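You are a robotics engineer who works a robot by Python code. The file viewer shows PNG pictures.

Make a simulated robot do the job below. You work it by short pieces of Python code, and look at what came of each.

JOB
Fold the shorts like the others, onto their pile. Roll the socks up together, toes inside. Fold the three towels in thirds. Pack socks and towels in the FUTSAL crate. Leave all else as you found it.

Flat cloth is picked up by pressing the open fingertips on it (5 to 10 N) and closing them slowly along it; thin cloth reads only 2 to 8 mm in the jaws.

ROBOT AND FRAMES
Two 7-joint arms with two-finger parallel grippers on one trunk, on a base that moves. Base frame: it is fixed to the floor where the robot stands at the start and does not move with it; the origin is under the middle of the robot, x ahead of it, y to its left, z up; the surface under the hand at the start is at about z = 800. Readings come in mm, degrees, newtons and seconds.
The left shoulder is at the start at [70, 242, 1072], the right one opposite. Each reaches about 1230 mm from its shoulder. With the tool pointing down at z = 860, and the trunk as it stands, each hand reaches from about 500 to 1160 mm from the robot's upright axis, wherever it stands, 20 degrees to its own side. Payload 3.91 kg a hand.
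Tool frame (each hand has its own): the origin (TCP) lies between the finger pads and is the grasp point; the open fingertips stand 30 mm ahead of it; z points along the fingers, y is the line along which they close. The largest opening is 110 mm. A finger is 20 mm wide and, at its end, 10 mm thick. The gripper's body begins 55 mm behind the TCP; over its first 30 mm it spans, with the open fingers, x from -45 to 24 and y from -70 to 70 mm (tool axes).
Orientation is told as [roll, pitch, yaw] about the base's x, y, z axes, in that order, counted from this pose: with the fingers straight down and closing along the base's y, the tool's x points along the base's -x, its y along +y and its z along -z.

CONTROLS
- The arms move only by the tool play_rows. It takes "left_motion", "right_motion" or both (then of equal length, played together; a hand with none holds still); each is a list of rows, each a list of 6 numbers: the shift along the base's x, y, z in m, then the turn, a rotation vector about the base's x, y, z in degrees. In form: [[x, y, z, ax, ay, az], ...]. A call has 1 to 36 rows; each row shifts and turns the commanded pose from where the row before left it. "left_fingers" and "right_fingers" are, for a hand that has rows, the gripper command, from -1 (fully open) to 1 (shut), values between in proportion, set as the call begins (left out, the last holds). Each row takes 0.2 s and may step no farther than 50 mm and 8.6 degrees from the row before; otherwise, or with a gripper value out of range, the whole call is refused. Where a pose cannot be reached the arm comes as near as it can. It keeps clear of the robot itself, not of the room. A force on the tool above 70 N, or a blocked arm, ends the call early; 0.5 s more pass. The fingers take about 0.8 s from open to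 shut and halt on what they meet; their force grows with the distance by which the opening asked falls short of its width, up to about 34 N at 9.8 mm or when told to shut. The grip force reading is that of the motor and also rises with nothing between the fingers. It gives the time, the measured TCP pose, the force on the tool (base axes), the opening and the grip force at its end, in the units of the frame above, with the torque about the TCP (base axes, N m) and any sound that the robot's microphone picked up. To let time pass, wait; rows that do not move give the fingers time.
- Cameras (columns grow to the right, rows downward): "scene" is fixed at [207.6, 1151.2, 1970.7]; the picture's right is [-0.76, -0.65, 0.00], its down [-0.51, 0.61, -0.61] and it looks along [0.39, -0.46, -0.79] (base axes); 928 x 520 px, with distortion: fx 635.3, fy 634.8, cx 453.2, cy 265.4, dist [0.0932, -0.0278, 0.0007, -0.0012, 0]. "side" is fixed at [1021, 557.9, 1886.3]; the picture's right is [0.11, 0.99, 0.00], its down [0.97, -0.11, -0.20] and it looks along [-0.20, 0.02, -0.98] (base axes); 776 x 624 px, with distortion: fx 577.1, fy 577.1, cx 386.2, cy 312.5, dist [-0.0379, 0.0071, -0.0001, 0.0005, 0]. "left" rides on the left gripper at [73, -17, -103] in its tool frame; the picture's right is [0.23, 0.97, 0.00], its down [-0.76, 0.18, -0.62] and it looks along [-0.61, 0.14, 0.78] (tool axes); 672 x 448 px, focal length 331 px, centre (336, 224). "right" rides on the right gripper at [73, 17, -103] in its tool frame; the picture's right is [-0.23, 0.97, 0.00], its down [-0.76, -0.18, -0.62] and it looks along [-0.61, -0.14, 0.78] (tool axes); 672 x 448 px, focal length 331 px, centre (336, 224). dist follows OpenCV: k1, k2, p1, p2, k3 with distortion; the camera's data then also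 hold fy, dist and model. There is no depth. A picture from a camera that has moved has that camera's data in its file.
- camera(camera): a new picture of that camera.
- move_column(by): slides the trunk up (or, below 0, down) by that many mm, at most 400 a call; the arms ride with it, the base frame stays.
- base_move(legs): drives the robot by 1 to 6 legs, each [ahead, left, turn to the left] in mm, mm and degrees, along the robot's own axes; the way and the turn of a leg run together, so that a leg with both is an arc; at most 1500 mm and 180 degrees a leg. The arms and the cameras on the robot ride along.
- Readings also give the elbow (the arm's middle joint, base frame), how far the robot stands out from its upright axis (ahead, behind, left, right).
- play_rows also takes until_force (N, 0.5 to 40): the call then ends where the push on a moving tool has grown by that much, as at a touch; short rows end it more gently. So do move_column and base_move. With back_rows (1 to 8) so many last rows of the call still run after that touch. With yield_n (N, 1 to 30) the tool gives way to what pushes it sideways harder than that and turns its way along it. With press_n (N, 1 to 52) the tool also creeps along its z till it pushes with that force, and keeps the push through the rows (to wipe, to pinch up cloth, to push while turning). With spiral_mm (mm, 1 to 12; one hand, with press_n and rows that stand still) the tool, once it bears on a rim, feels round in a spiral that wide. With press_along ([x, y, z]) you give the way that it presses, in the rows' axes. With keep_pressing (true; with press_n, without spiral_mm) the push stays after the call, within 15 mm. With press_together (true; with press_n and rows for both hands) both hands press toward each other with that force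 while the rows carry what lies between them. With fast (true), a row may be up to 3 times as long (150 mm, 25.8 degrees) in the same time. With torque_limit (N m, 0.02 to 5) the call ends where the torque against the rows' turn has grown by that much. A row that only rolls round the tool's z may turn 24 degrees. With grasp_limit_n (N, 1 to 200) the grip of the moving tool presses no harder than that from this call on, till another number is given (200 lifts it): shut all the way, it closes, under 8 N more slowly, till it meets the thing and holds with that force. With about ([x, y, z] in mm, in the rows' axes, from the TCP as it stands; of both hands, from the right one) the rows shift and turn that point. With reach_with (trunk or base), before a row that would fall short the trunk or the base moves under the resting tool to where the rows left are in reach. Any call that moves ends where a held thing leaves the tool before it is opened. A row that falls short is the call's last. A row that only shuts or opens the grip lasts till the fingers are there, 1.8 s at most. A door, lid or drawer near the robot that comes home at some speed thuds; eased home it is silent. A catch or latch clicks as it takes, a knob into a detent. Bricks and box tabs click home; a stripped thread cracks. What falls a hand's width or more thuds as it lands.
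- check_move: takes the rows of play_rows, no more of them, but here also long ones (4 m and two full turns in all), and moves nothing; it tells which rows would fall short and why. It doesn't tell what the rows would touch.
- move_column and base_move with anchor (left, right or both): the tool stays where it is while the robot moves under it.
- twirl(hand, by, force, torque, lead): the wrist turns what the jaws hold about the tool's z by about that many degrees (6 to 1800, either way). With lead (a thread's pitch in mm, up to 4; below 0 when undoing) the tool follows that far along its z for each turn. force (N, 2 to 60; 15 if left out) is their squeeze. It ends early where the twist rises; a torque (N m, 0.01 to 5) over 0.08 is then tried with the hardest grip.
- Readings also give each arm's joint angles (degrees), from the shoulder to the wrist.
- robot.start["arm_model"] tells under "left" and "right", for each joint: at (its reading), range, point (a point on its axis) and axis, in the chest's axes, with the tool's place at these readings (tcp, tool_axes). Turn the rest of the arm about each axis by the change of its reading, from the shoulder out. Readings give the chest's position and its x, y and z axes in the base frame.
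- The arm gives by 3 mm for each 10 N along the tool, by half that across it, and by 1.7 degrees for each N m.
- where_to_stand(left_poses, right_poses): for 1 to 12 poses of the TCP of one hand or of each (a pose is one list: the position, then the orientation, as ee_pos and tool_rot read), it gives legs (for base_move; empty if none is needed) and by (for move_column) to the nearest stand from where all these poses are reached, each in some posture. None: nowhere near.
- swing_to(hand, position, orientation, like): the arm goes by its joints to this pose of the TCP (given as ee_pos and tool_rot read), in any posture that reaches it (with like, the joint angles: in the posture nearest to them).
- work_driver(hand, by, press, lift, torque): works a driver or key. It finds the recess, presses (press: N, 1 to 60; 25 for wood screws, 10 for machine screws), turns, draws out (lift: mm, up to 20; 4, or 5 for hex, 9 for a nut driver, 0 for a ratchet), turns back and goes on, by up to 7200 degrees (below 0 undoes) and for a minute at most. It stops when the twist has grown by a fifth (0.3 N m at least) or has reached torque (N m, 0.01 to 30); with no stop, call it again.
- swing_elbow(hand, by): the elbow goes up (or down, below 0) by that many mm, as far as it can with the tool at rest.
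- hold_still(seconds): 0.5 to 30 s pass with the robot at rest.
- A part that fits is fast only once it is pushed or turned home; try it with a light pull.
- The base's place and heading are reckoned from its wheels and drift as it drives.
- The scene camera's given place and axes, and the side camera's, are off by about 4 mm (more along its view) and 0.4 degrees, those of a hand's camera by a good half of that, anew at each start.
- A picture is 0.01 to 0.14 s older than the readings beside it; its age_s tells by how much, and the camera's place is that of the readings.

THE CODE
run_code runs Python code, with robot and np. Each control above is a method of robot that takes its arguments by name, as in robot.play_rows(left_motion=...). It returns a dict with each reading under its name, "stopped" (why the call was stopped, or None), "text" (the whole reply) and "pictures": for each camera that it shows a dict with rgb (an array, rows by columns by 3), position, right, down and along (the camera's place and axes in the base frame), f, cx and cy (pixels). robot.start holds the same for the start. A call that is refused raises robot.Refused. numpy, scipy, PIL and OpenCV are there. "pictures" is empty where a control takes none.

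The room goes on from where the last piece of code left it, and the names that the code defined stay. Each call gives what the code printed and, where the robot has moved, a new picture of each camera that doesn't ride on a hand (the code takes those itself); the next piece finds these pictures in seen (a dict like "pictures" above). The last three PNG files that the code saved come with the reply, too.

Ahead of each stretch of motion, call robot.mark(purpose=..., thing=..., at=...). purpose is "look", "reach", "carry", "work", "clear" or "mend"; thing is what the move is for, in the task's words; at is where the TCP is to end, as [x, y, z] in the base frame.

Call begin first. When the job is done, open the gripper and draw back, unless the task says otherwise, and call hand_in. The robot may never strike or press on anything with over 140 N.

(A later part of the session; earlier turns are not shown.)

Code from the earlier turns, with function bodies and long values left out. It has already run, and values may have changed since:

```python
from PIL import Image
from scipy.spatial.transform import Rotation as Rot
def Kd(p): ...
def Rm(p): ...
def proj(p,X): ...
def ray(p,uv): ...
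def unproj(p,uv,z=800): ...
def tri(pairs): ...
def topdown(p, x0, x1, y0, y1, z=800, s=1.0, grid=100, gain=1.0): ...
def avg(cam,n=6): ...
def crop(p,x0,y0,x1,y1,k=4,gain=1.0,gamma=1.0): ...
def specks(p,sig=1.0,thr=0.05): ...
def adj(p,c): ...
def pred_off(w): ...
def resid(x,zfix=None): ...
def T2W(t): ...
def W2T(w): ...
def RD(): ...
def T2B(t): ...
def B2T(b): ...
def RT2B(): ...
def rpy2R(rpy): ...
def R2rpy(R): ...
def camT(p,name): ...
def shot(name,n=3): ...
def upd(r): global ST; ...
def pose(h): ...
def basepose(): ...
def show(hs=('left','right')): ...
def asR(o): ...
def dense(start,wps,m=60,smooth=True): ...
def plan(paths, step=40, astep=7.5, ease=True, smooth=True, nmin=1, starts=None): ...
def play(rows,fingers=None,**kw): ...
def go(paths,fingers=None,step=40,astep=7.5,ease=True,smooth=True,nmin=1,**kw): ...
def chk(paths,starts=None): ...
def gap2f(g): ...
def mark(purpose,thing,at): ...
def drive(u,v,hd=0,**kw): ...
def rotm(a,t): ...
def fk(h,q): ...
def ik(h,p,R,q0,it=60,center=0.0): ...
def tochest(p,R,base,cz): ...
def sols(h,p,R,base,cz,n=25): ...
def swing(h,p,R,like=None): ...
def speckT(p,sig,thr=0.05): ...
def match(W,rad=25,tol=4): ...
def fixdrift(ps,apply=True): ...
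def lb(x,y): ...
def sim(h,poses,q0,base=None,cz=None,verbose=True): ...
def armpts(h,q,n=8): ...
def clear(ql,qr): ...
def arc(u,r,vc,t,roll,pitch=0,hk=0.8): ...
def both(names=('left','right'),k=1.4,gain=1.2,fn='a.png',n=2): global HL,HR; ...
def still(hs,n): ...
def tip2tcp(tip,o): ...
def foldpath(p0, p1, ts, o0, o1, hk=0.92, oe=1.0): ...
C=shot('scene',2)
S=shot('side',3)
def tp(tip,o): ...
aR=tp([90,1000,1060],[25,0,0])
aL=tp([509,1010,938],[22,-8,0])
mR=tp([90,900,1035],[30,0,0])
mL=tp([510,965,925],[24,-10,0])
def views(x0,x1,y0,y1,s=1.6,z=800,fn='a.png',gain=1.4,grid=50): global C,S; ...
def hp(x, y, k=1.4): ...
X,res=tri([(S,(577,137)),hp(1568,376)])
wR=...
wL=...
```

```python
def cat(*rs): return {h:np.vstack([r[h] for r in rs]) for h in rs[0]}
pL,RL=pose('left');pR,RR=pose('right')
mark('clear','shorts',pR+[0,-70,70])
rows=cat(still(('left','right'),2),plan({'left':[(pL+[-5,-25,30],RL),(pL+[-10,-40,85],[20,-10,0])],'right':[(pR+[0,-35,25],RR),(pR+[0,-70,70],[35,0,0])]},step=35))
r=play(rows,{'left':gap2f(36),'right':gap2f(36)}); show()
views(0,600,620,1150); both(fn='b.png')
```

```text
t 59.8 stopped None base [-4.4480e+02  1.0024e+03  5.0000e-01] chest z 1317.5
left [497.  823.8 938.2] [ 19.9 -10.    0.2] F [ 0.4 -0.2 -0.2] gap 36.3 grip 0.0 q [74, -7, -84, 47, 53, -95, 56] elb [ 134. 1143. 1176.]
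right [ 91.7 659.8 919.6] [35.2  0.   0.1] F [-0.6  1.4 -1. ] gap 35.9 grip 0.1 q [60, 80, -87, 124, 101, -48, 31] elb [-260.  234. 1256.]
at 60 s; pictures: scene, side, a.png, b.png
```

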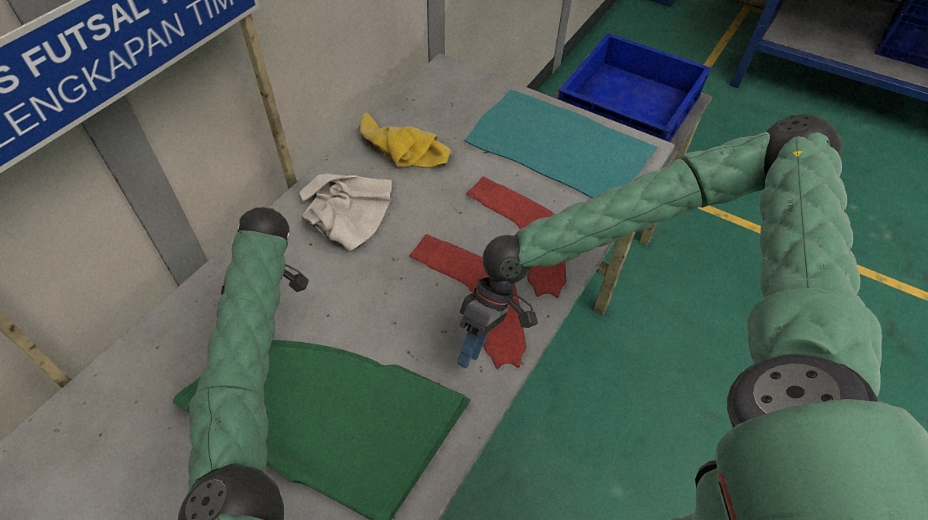

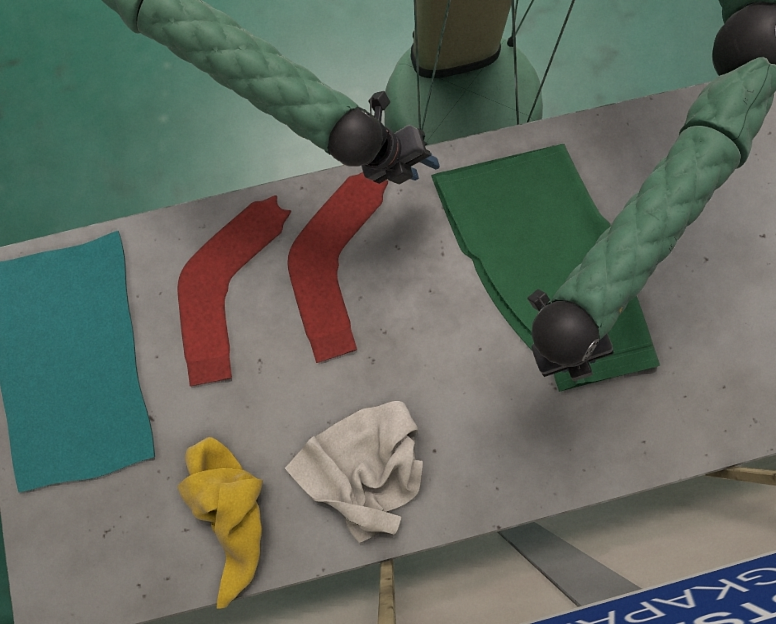

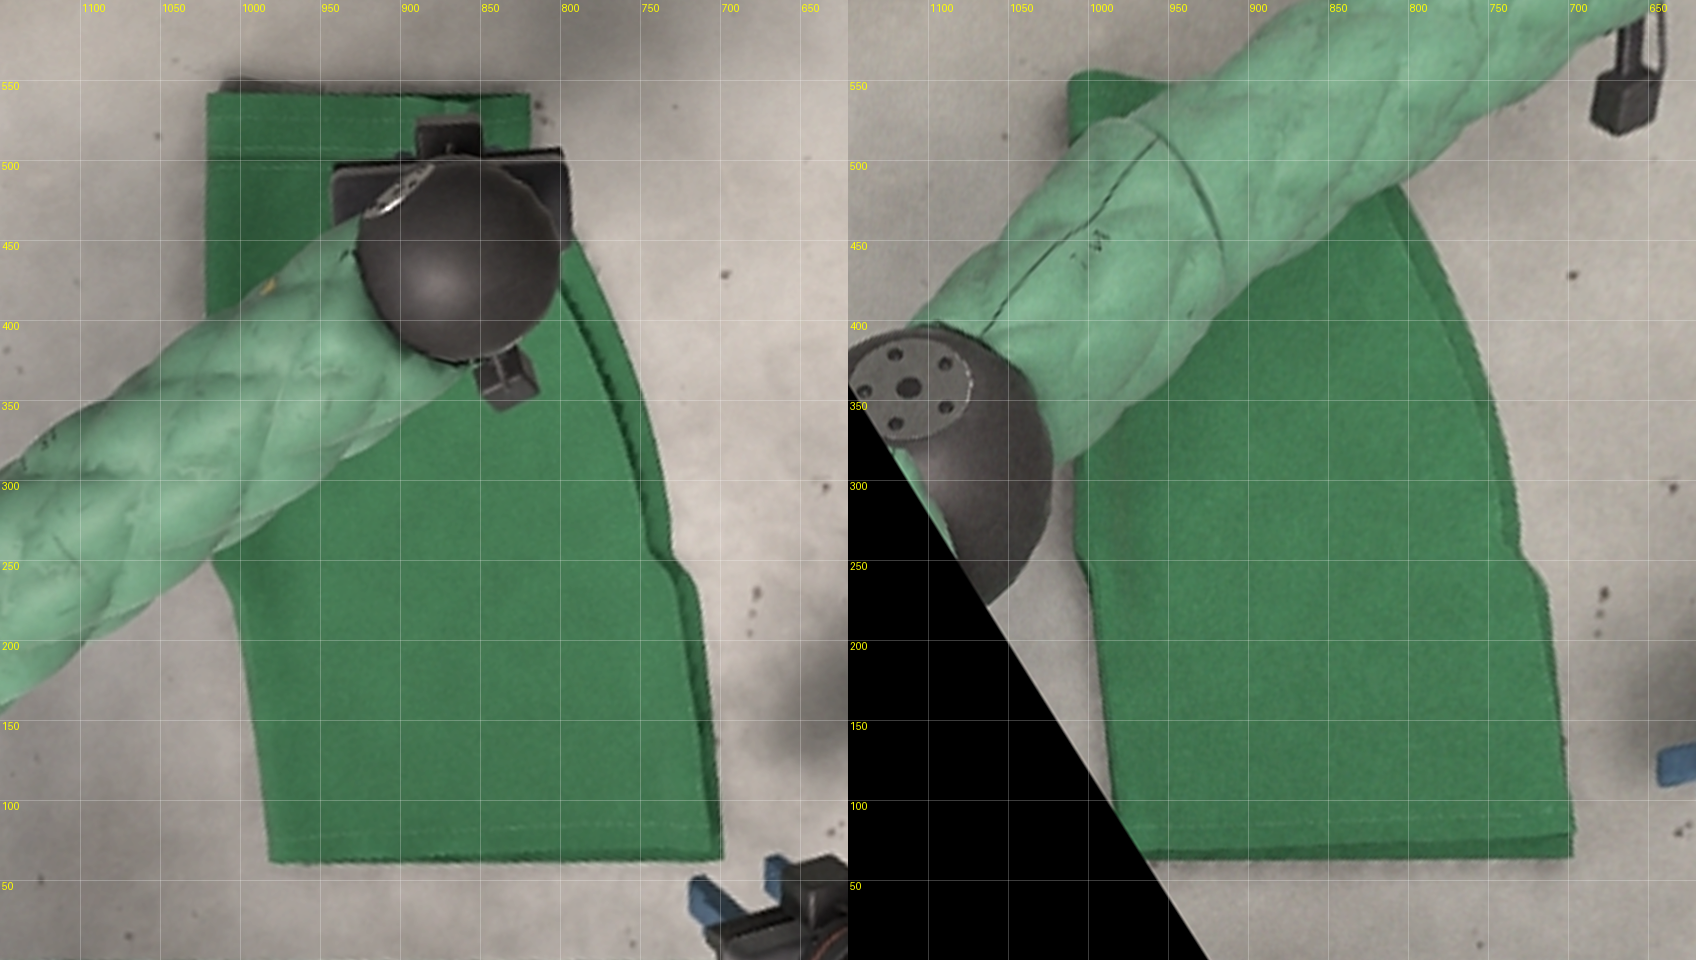

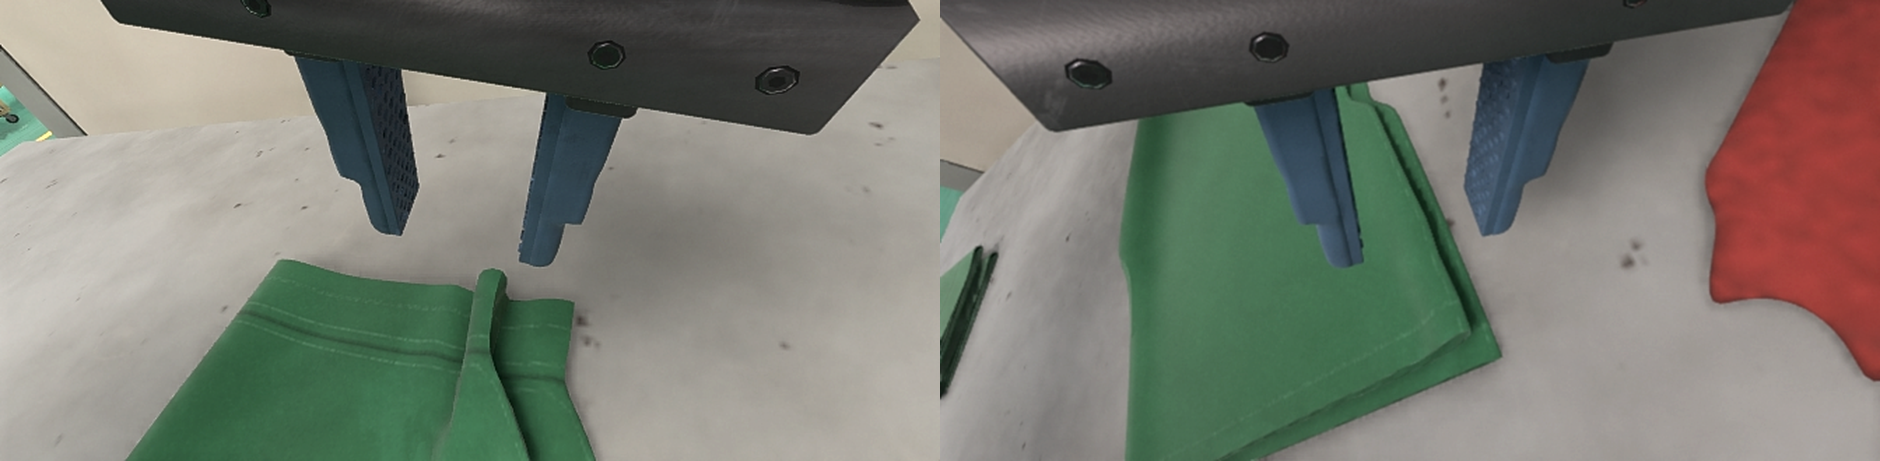

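```python
Image.fromarray(np.array(crop(HL,230,0,520,170,5,1.5))[::-1,::-1]).save('a.png')
topdown(HL,420,620,780,1050,s=4,z=806,gain=1.5,grid=20).save('b.png')
```

```text
at 60 s; pictures: a.png, b.png
```

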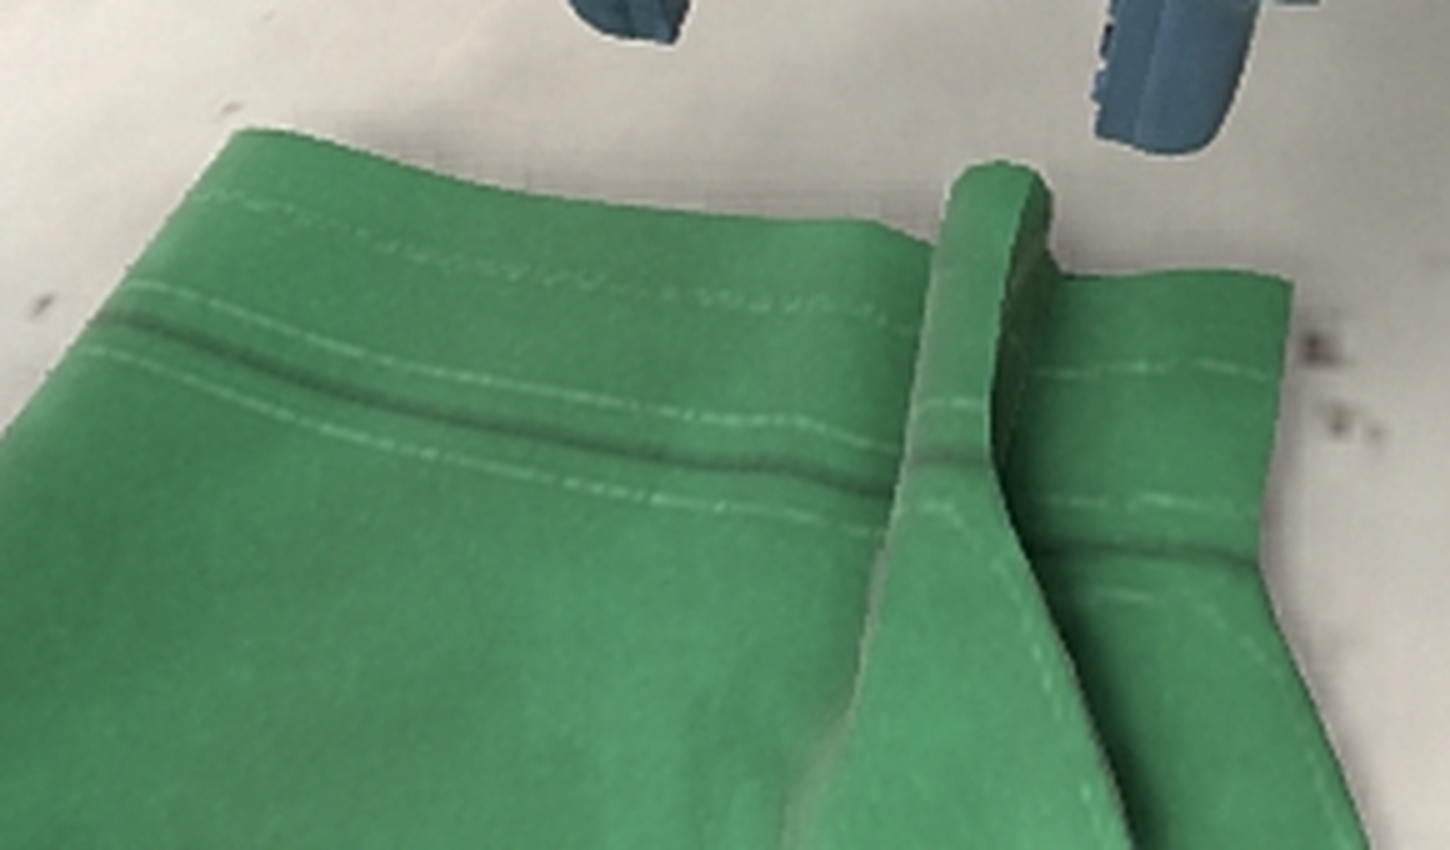

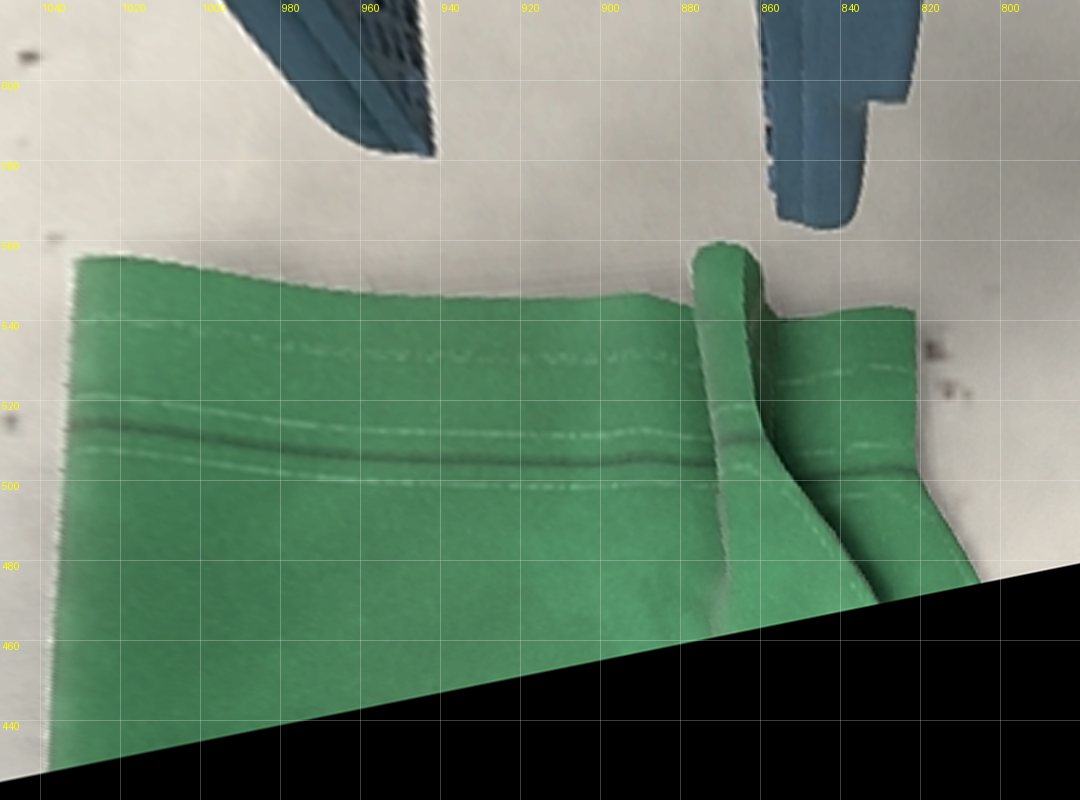

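```python
gL=np.array([500,985,836.]); gR=np.array([500,848,836.])
paths={'left':[([497,960,960],[6,-3,-40]),([500,1075,930],[0,0,-90]),([500,1065,900],[0,0,-90])],
       'right':[([280,760,950],[12,0,40]),([490,893,900],[0,0,90]),([500,897,846],[0,0,90])]}
r=chk(paths)
if 'every row' in r['text']:
    mark('reach','shorts, waistband',gR)
    r=go(paths,{'left':gap2f(56),'right':gap2f(56)},step=42)
    r=go({'left':[([500,1030,880],None),([500,990,868],None)],'right':[([500,870,842],None),([500,848,841],None)]},step=14); show()
    both()
    views(380,600,750,1100,s=2.4,fn='b.png')
```

```text
every row is in reach
t 66.8 stopped None base [-4.4480e+02  1.0024e+03  5.0000e-01] chest z 1316.9
left [499.9 990.4 868.2] [  0.1  -0.1 -90. ] F [ 0.2  0.5 -0.2] gap 56.2 grip 0.0 q [71, 13, -83, 61, 72, -82, -42] elb [ 126. 1332. 1144.]
right [499.8 847.3 841.4] [-0.  -0.3 89.9] F [-0.1  0.7 -0.7] gap 55.9 grip 0.0 q [74, 27, -94, 67, 81, -74, -48] elb [ 106.  553. 1181.]
at 67 s; pictures: scene, side, a.png, b.png
```

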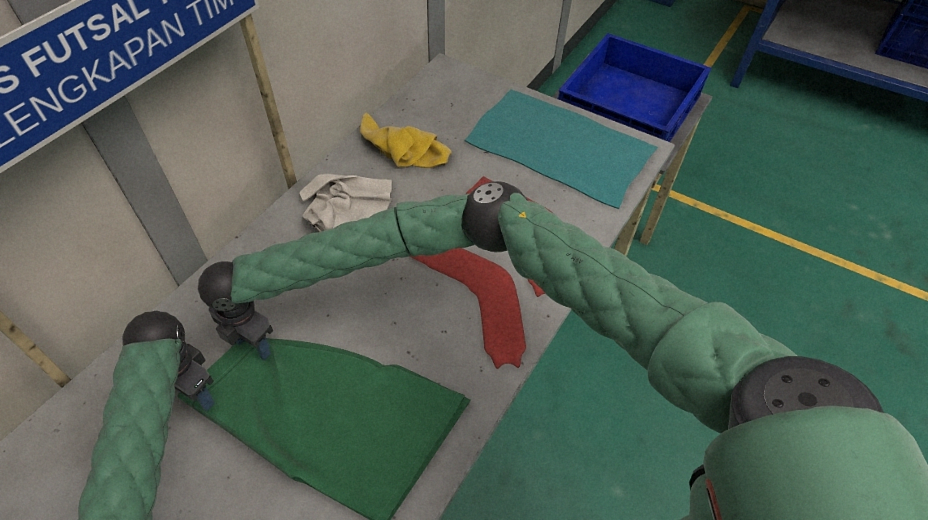

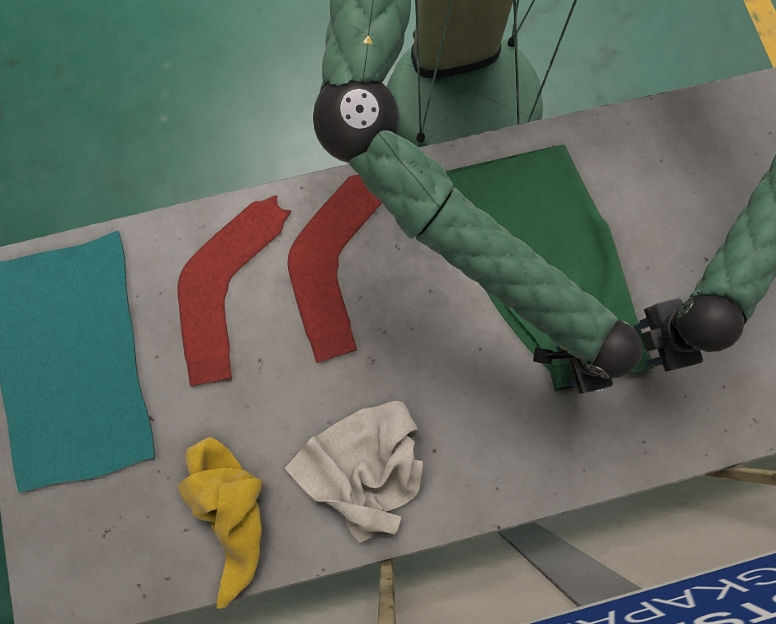

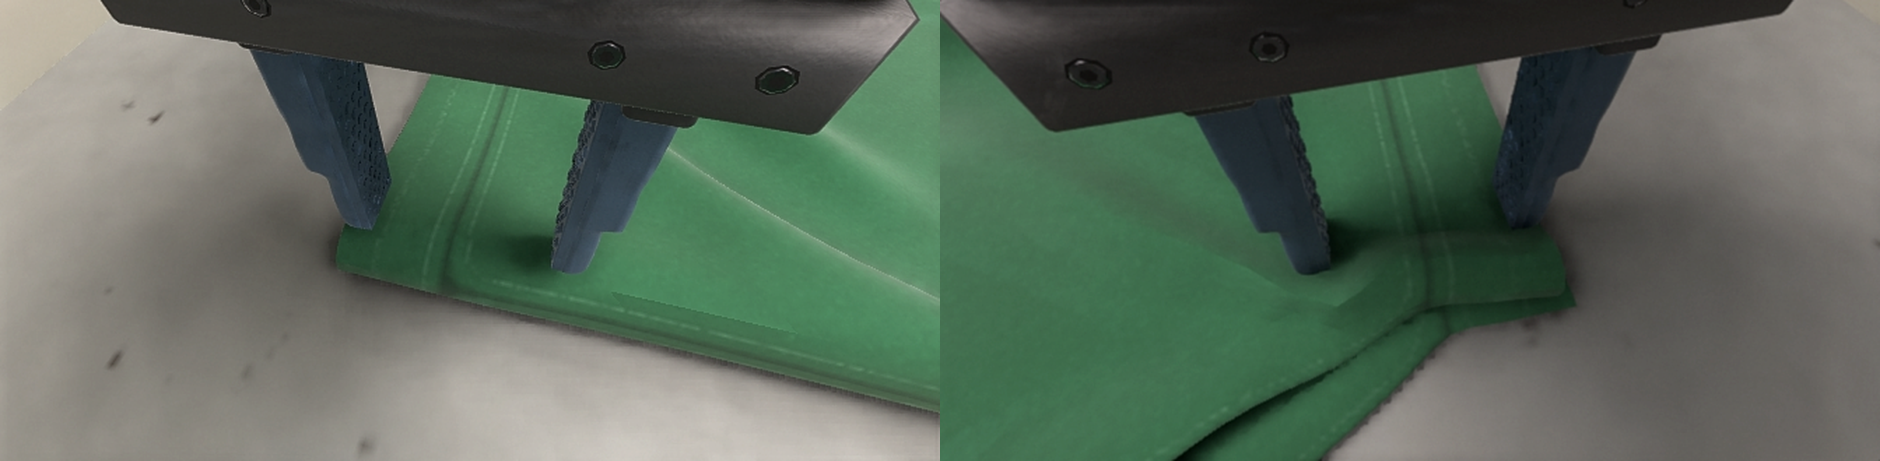

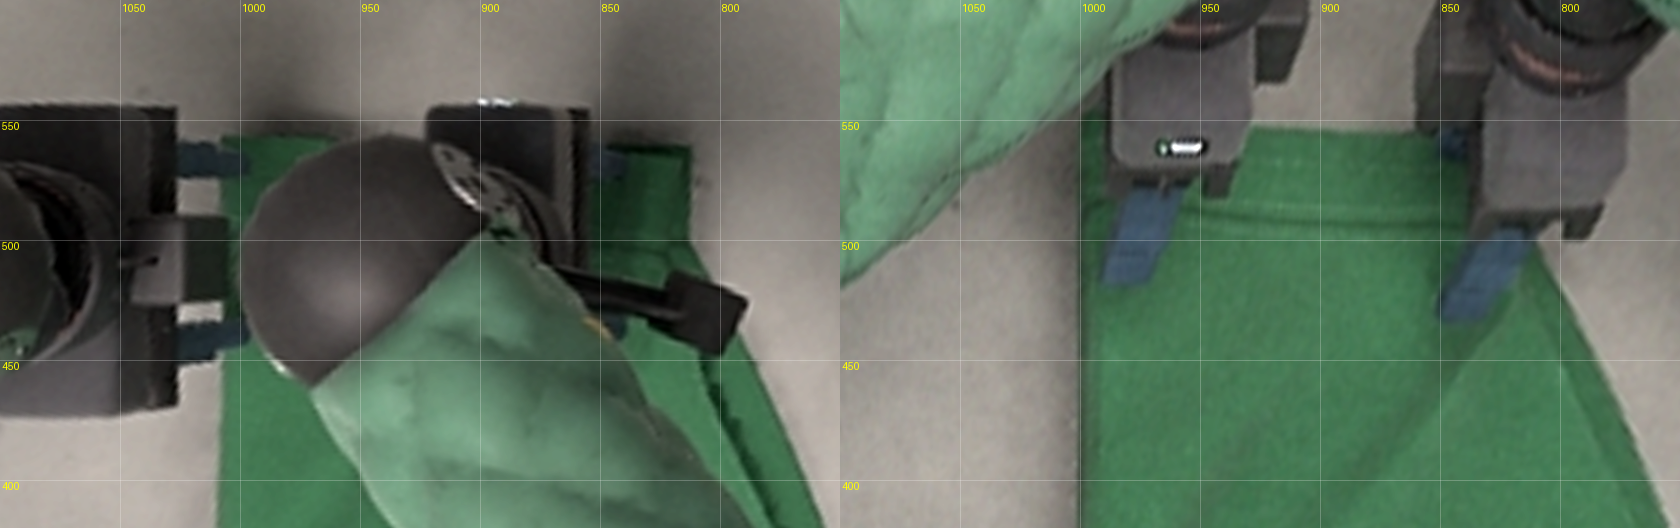

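```python
def press(tg,n=7,extra=3):
    # tg: {hand:(pos,ori)} just above touch; last bit by press_n
    rows=plan({h:[t] for h,t in tg.items()},step=12,ease=False)
    return play(cat(rows,still(list(tg),extra)),press_n=n)
def pinch(hs,g0,n=7):
    r=play(still(hs,2),{h:gap2f(g0*0.5) for h in hs},press_n=n)
    return play(still(hs,3),{h:1 for h in hs},press_n=n)
go({'left':[([500,978,850],None)],'right':[([500,843,842],None)]},step=15)
press({'left':([500,978,841],None),'right':([500,843,839],None)},8,4); show()
pinch(('left','right'),56,8); show(); both()
```

```text
t 68.9 stopped None base [-4.4480e+02  1.0024e+03  5.0000e-01] chest z 1317.2
left [499.9 977.5 835.4] [  0.1  -0.1 -90. ] F [-1.7  1.1  8.9] gap 56.2 grip 0.1 q [69, 10, -85, 57, 72, -80, -44] elb [ 125. 1310. 1132.]
right [500.1 843.6 835.8] [-0.1 -0.2 89.8] F [-0.1  0.1  7.7] gap 55.9 grip 0.1 q [74, 27, -95, 66, 81, -73, -48] elb [ 106.  555. 1181.]
t 71.9 stopped None base [-4.4480e+02  1.0024e+03  5.0000e-01] chest z 1317.0
left [500.3 977.2 839.6] [  0.5  -0.3 -90.1] F [-0.  -1.7 10.9] gap 11.5 grip 30.6 q [70, 11, -84, 57, 71, -80, -43] elb [ 126. 1312. 1132.]
right [500.2 844.6 836.1] [-0.1 -0.1 89.9] F [1.  1.4 7. ] gap 11.5 grip 34.3 q [74, 26, -95, 66, 81, -73, -48] elb [ 106.  556. 1180.]
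at 72 s; pictures: scene, side, a.png
```

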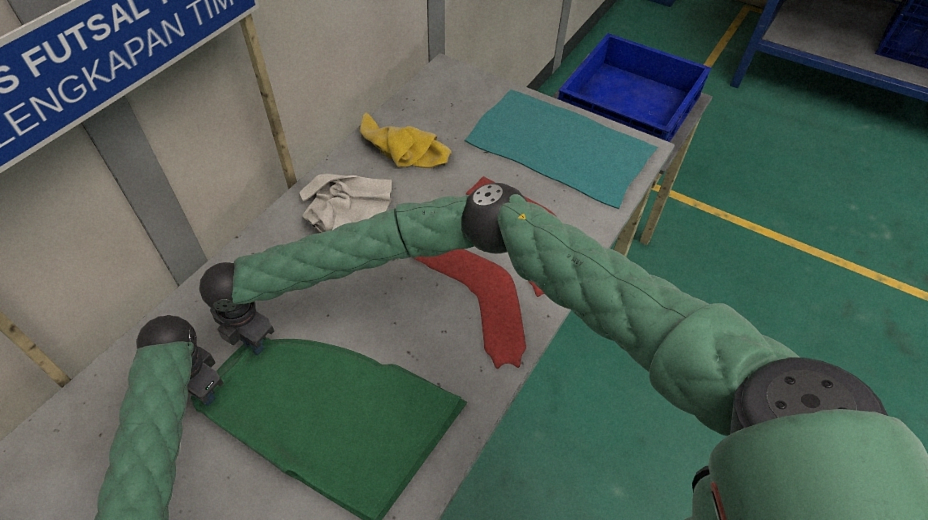

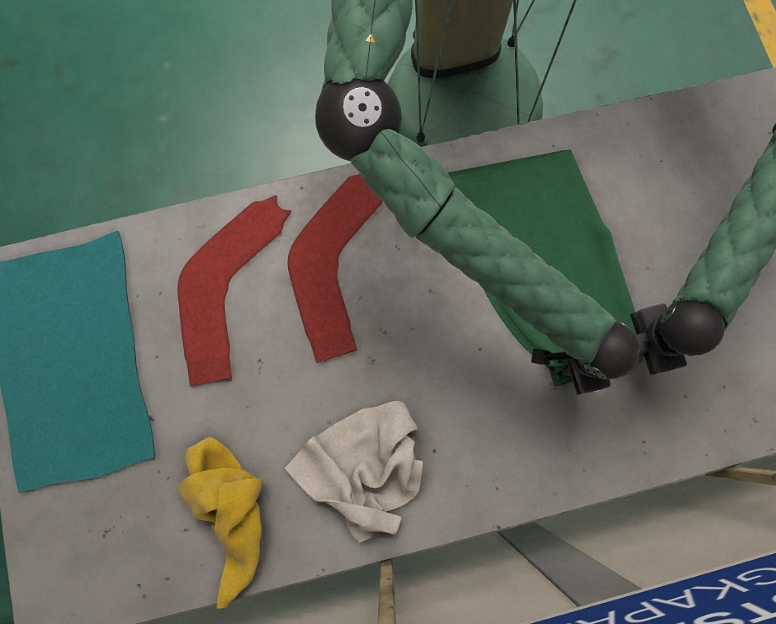

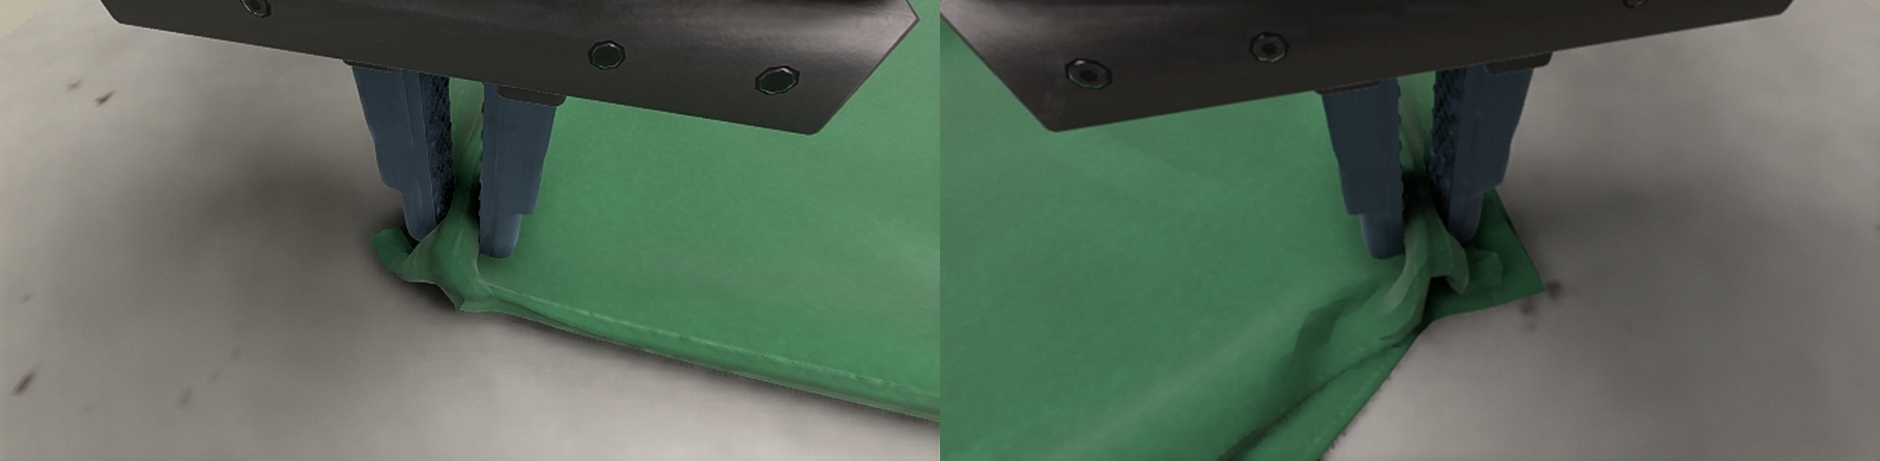

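```python
def zoom(p,x0,y0,x1,y1,k=6,gain=1.8,gamma=0.9): return np.array(crop(p,x0,y0,x1,y1,k,gain,gamma))[::-1,::-1]
HR=shot('right',6);HL=shot('left',6)
Image.fromarray(zoom(HR,220,20,460,210,7,2.0)).save('a.png')
Image.fromarray(zoom(HL,220,60,460,210,6,2.0)).save('b.png')
views(30,600,650,1100,s=1.8,fn='c.png')
```

```text
at 72 s; pictures: a.png, b.png, c.png
```

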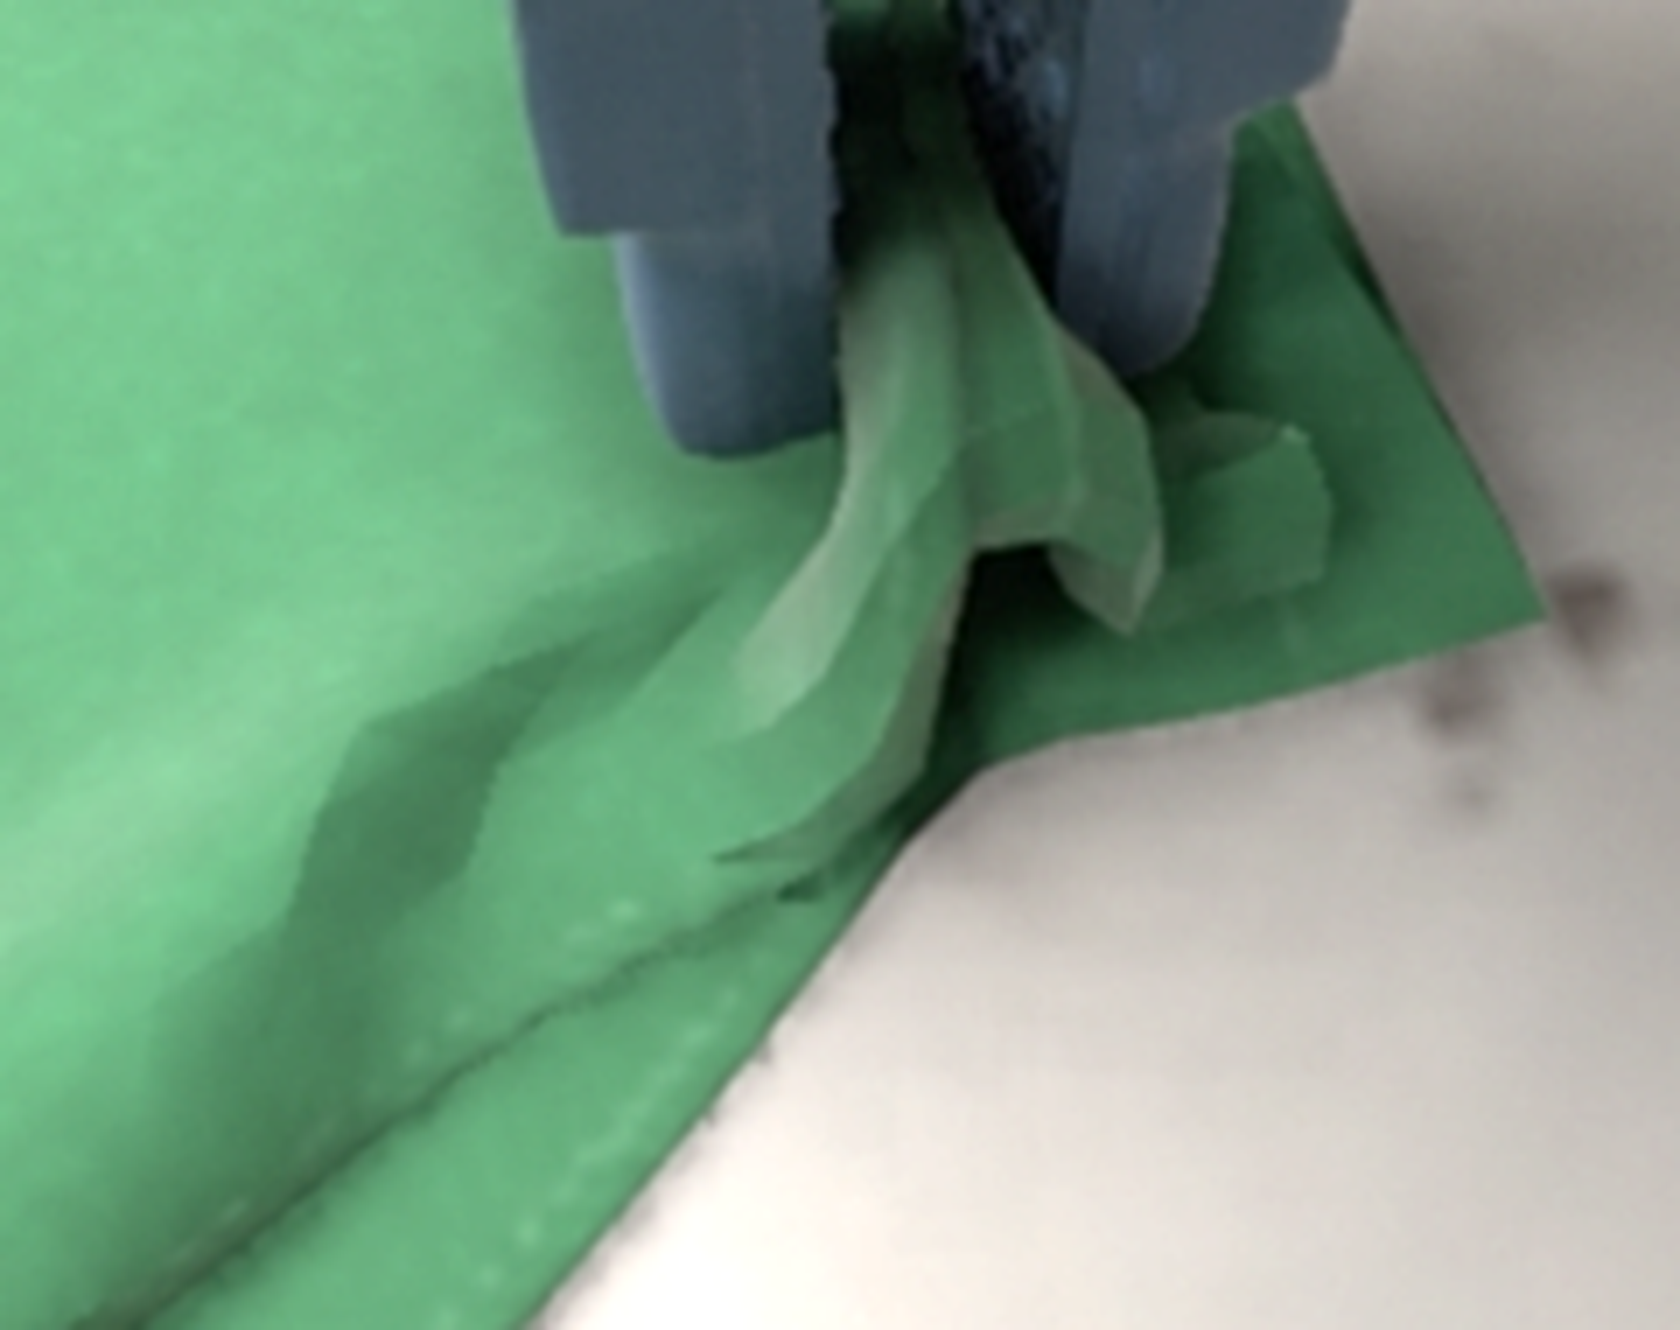

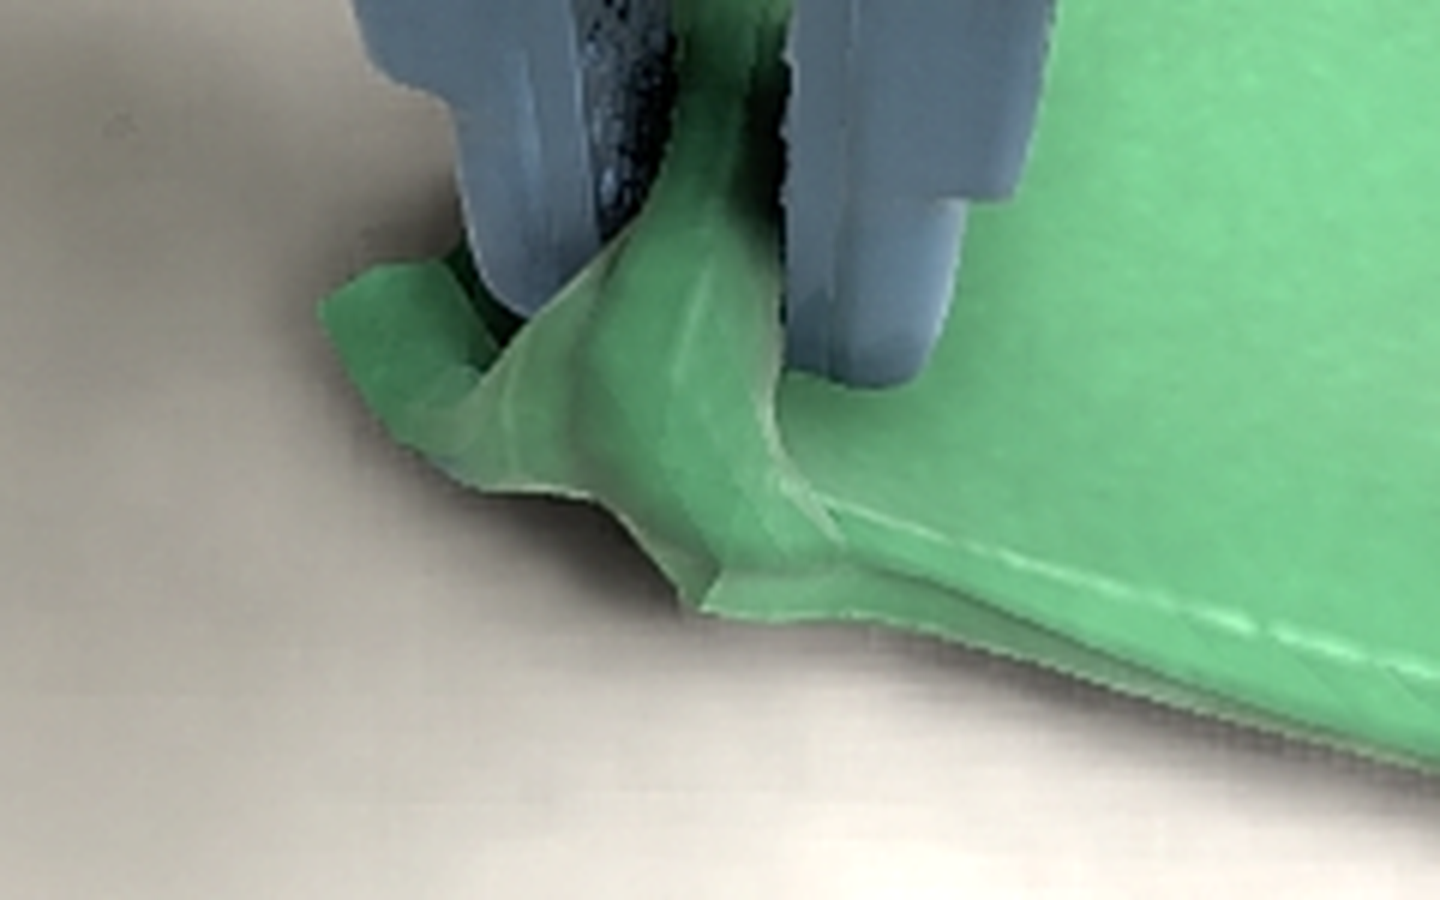

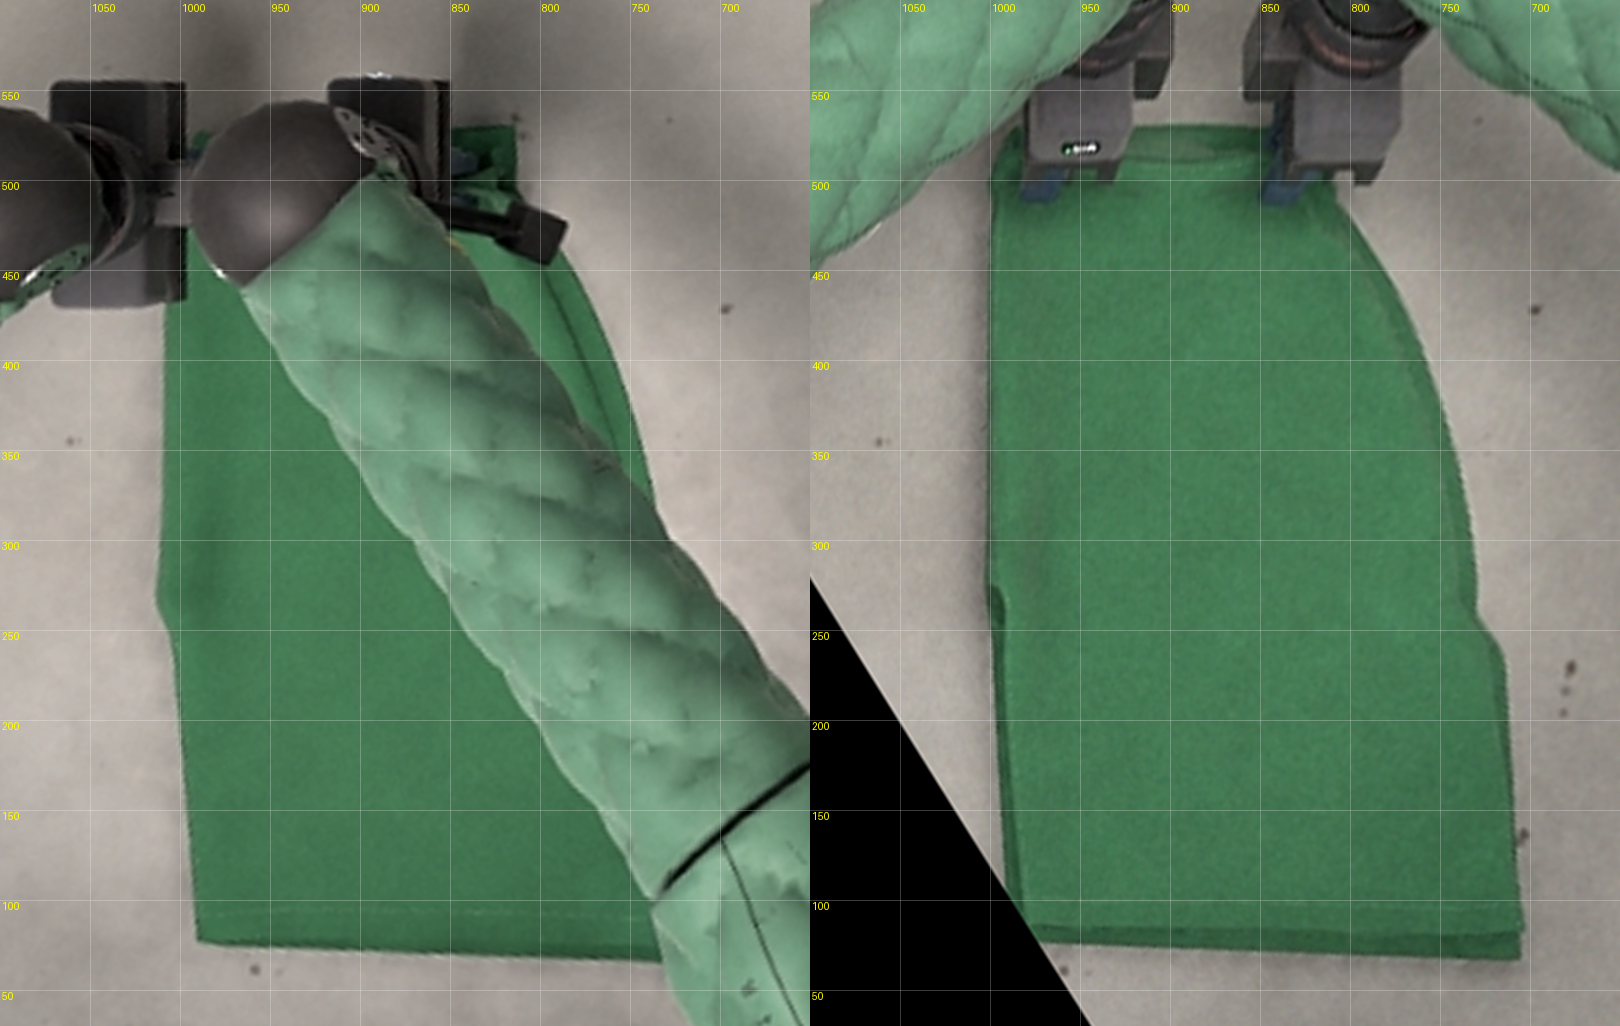

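```python
mark('mend','shorts, lower half not in the right hand',[509,843,835])
play(still(('right',),3),{'right':gap2f(56)},press_n=5); show(('right',))
def Rt(yaw,tilt_axis,deg): return Rot.from_rotvec(np.radians(deg)*np.asarray(tilt_axis,float)).as_matrix()@rpy2R([0,0,yaw])
R1=Rt(90,[0,1,0],4.7)
go({'right':[([501,843,850],None),tp([510,843,816],R1)]},{'right':gap2f(56)},step=12)
HR=shot('right',3); Image.fromarray(zoom(HR,180,20,500,260,5,2.0)).save('a.png')
topdown(HR,440,580,780,900,s=6,z=804,gain=2,grid=10).save('b.png'); show(('right',))
```

```text
t 73.5 stopped None base [-4.4480e+02  1.0024e+03  5.0000e-01] chest z 1317.1
right [500.  844.3 835.5] [-0.2 -0.1 90. ] F [0.  1.1 6.4] gap 55.9 grip 0.2 q [74, 27, -94, 66, 81, -73, -48] elb [ 106.  555. 1180.]
t 74.7 stopped None base [-4.4480e+02  1.0024e+03  5.0000e-01] chest z 1317.0
right [511.5 842.  843. ] [ 4.7 -0.1 90.1] F [ 0.3  0.2 -0.5] gap 55.9 grip 0.2 q [74, 24, -93, 60, 85, -78, -52] elb [ 114.  575. 1180.]
at 75 s; pictures: scene, side, a.png, b.png
```

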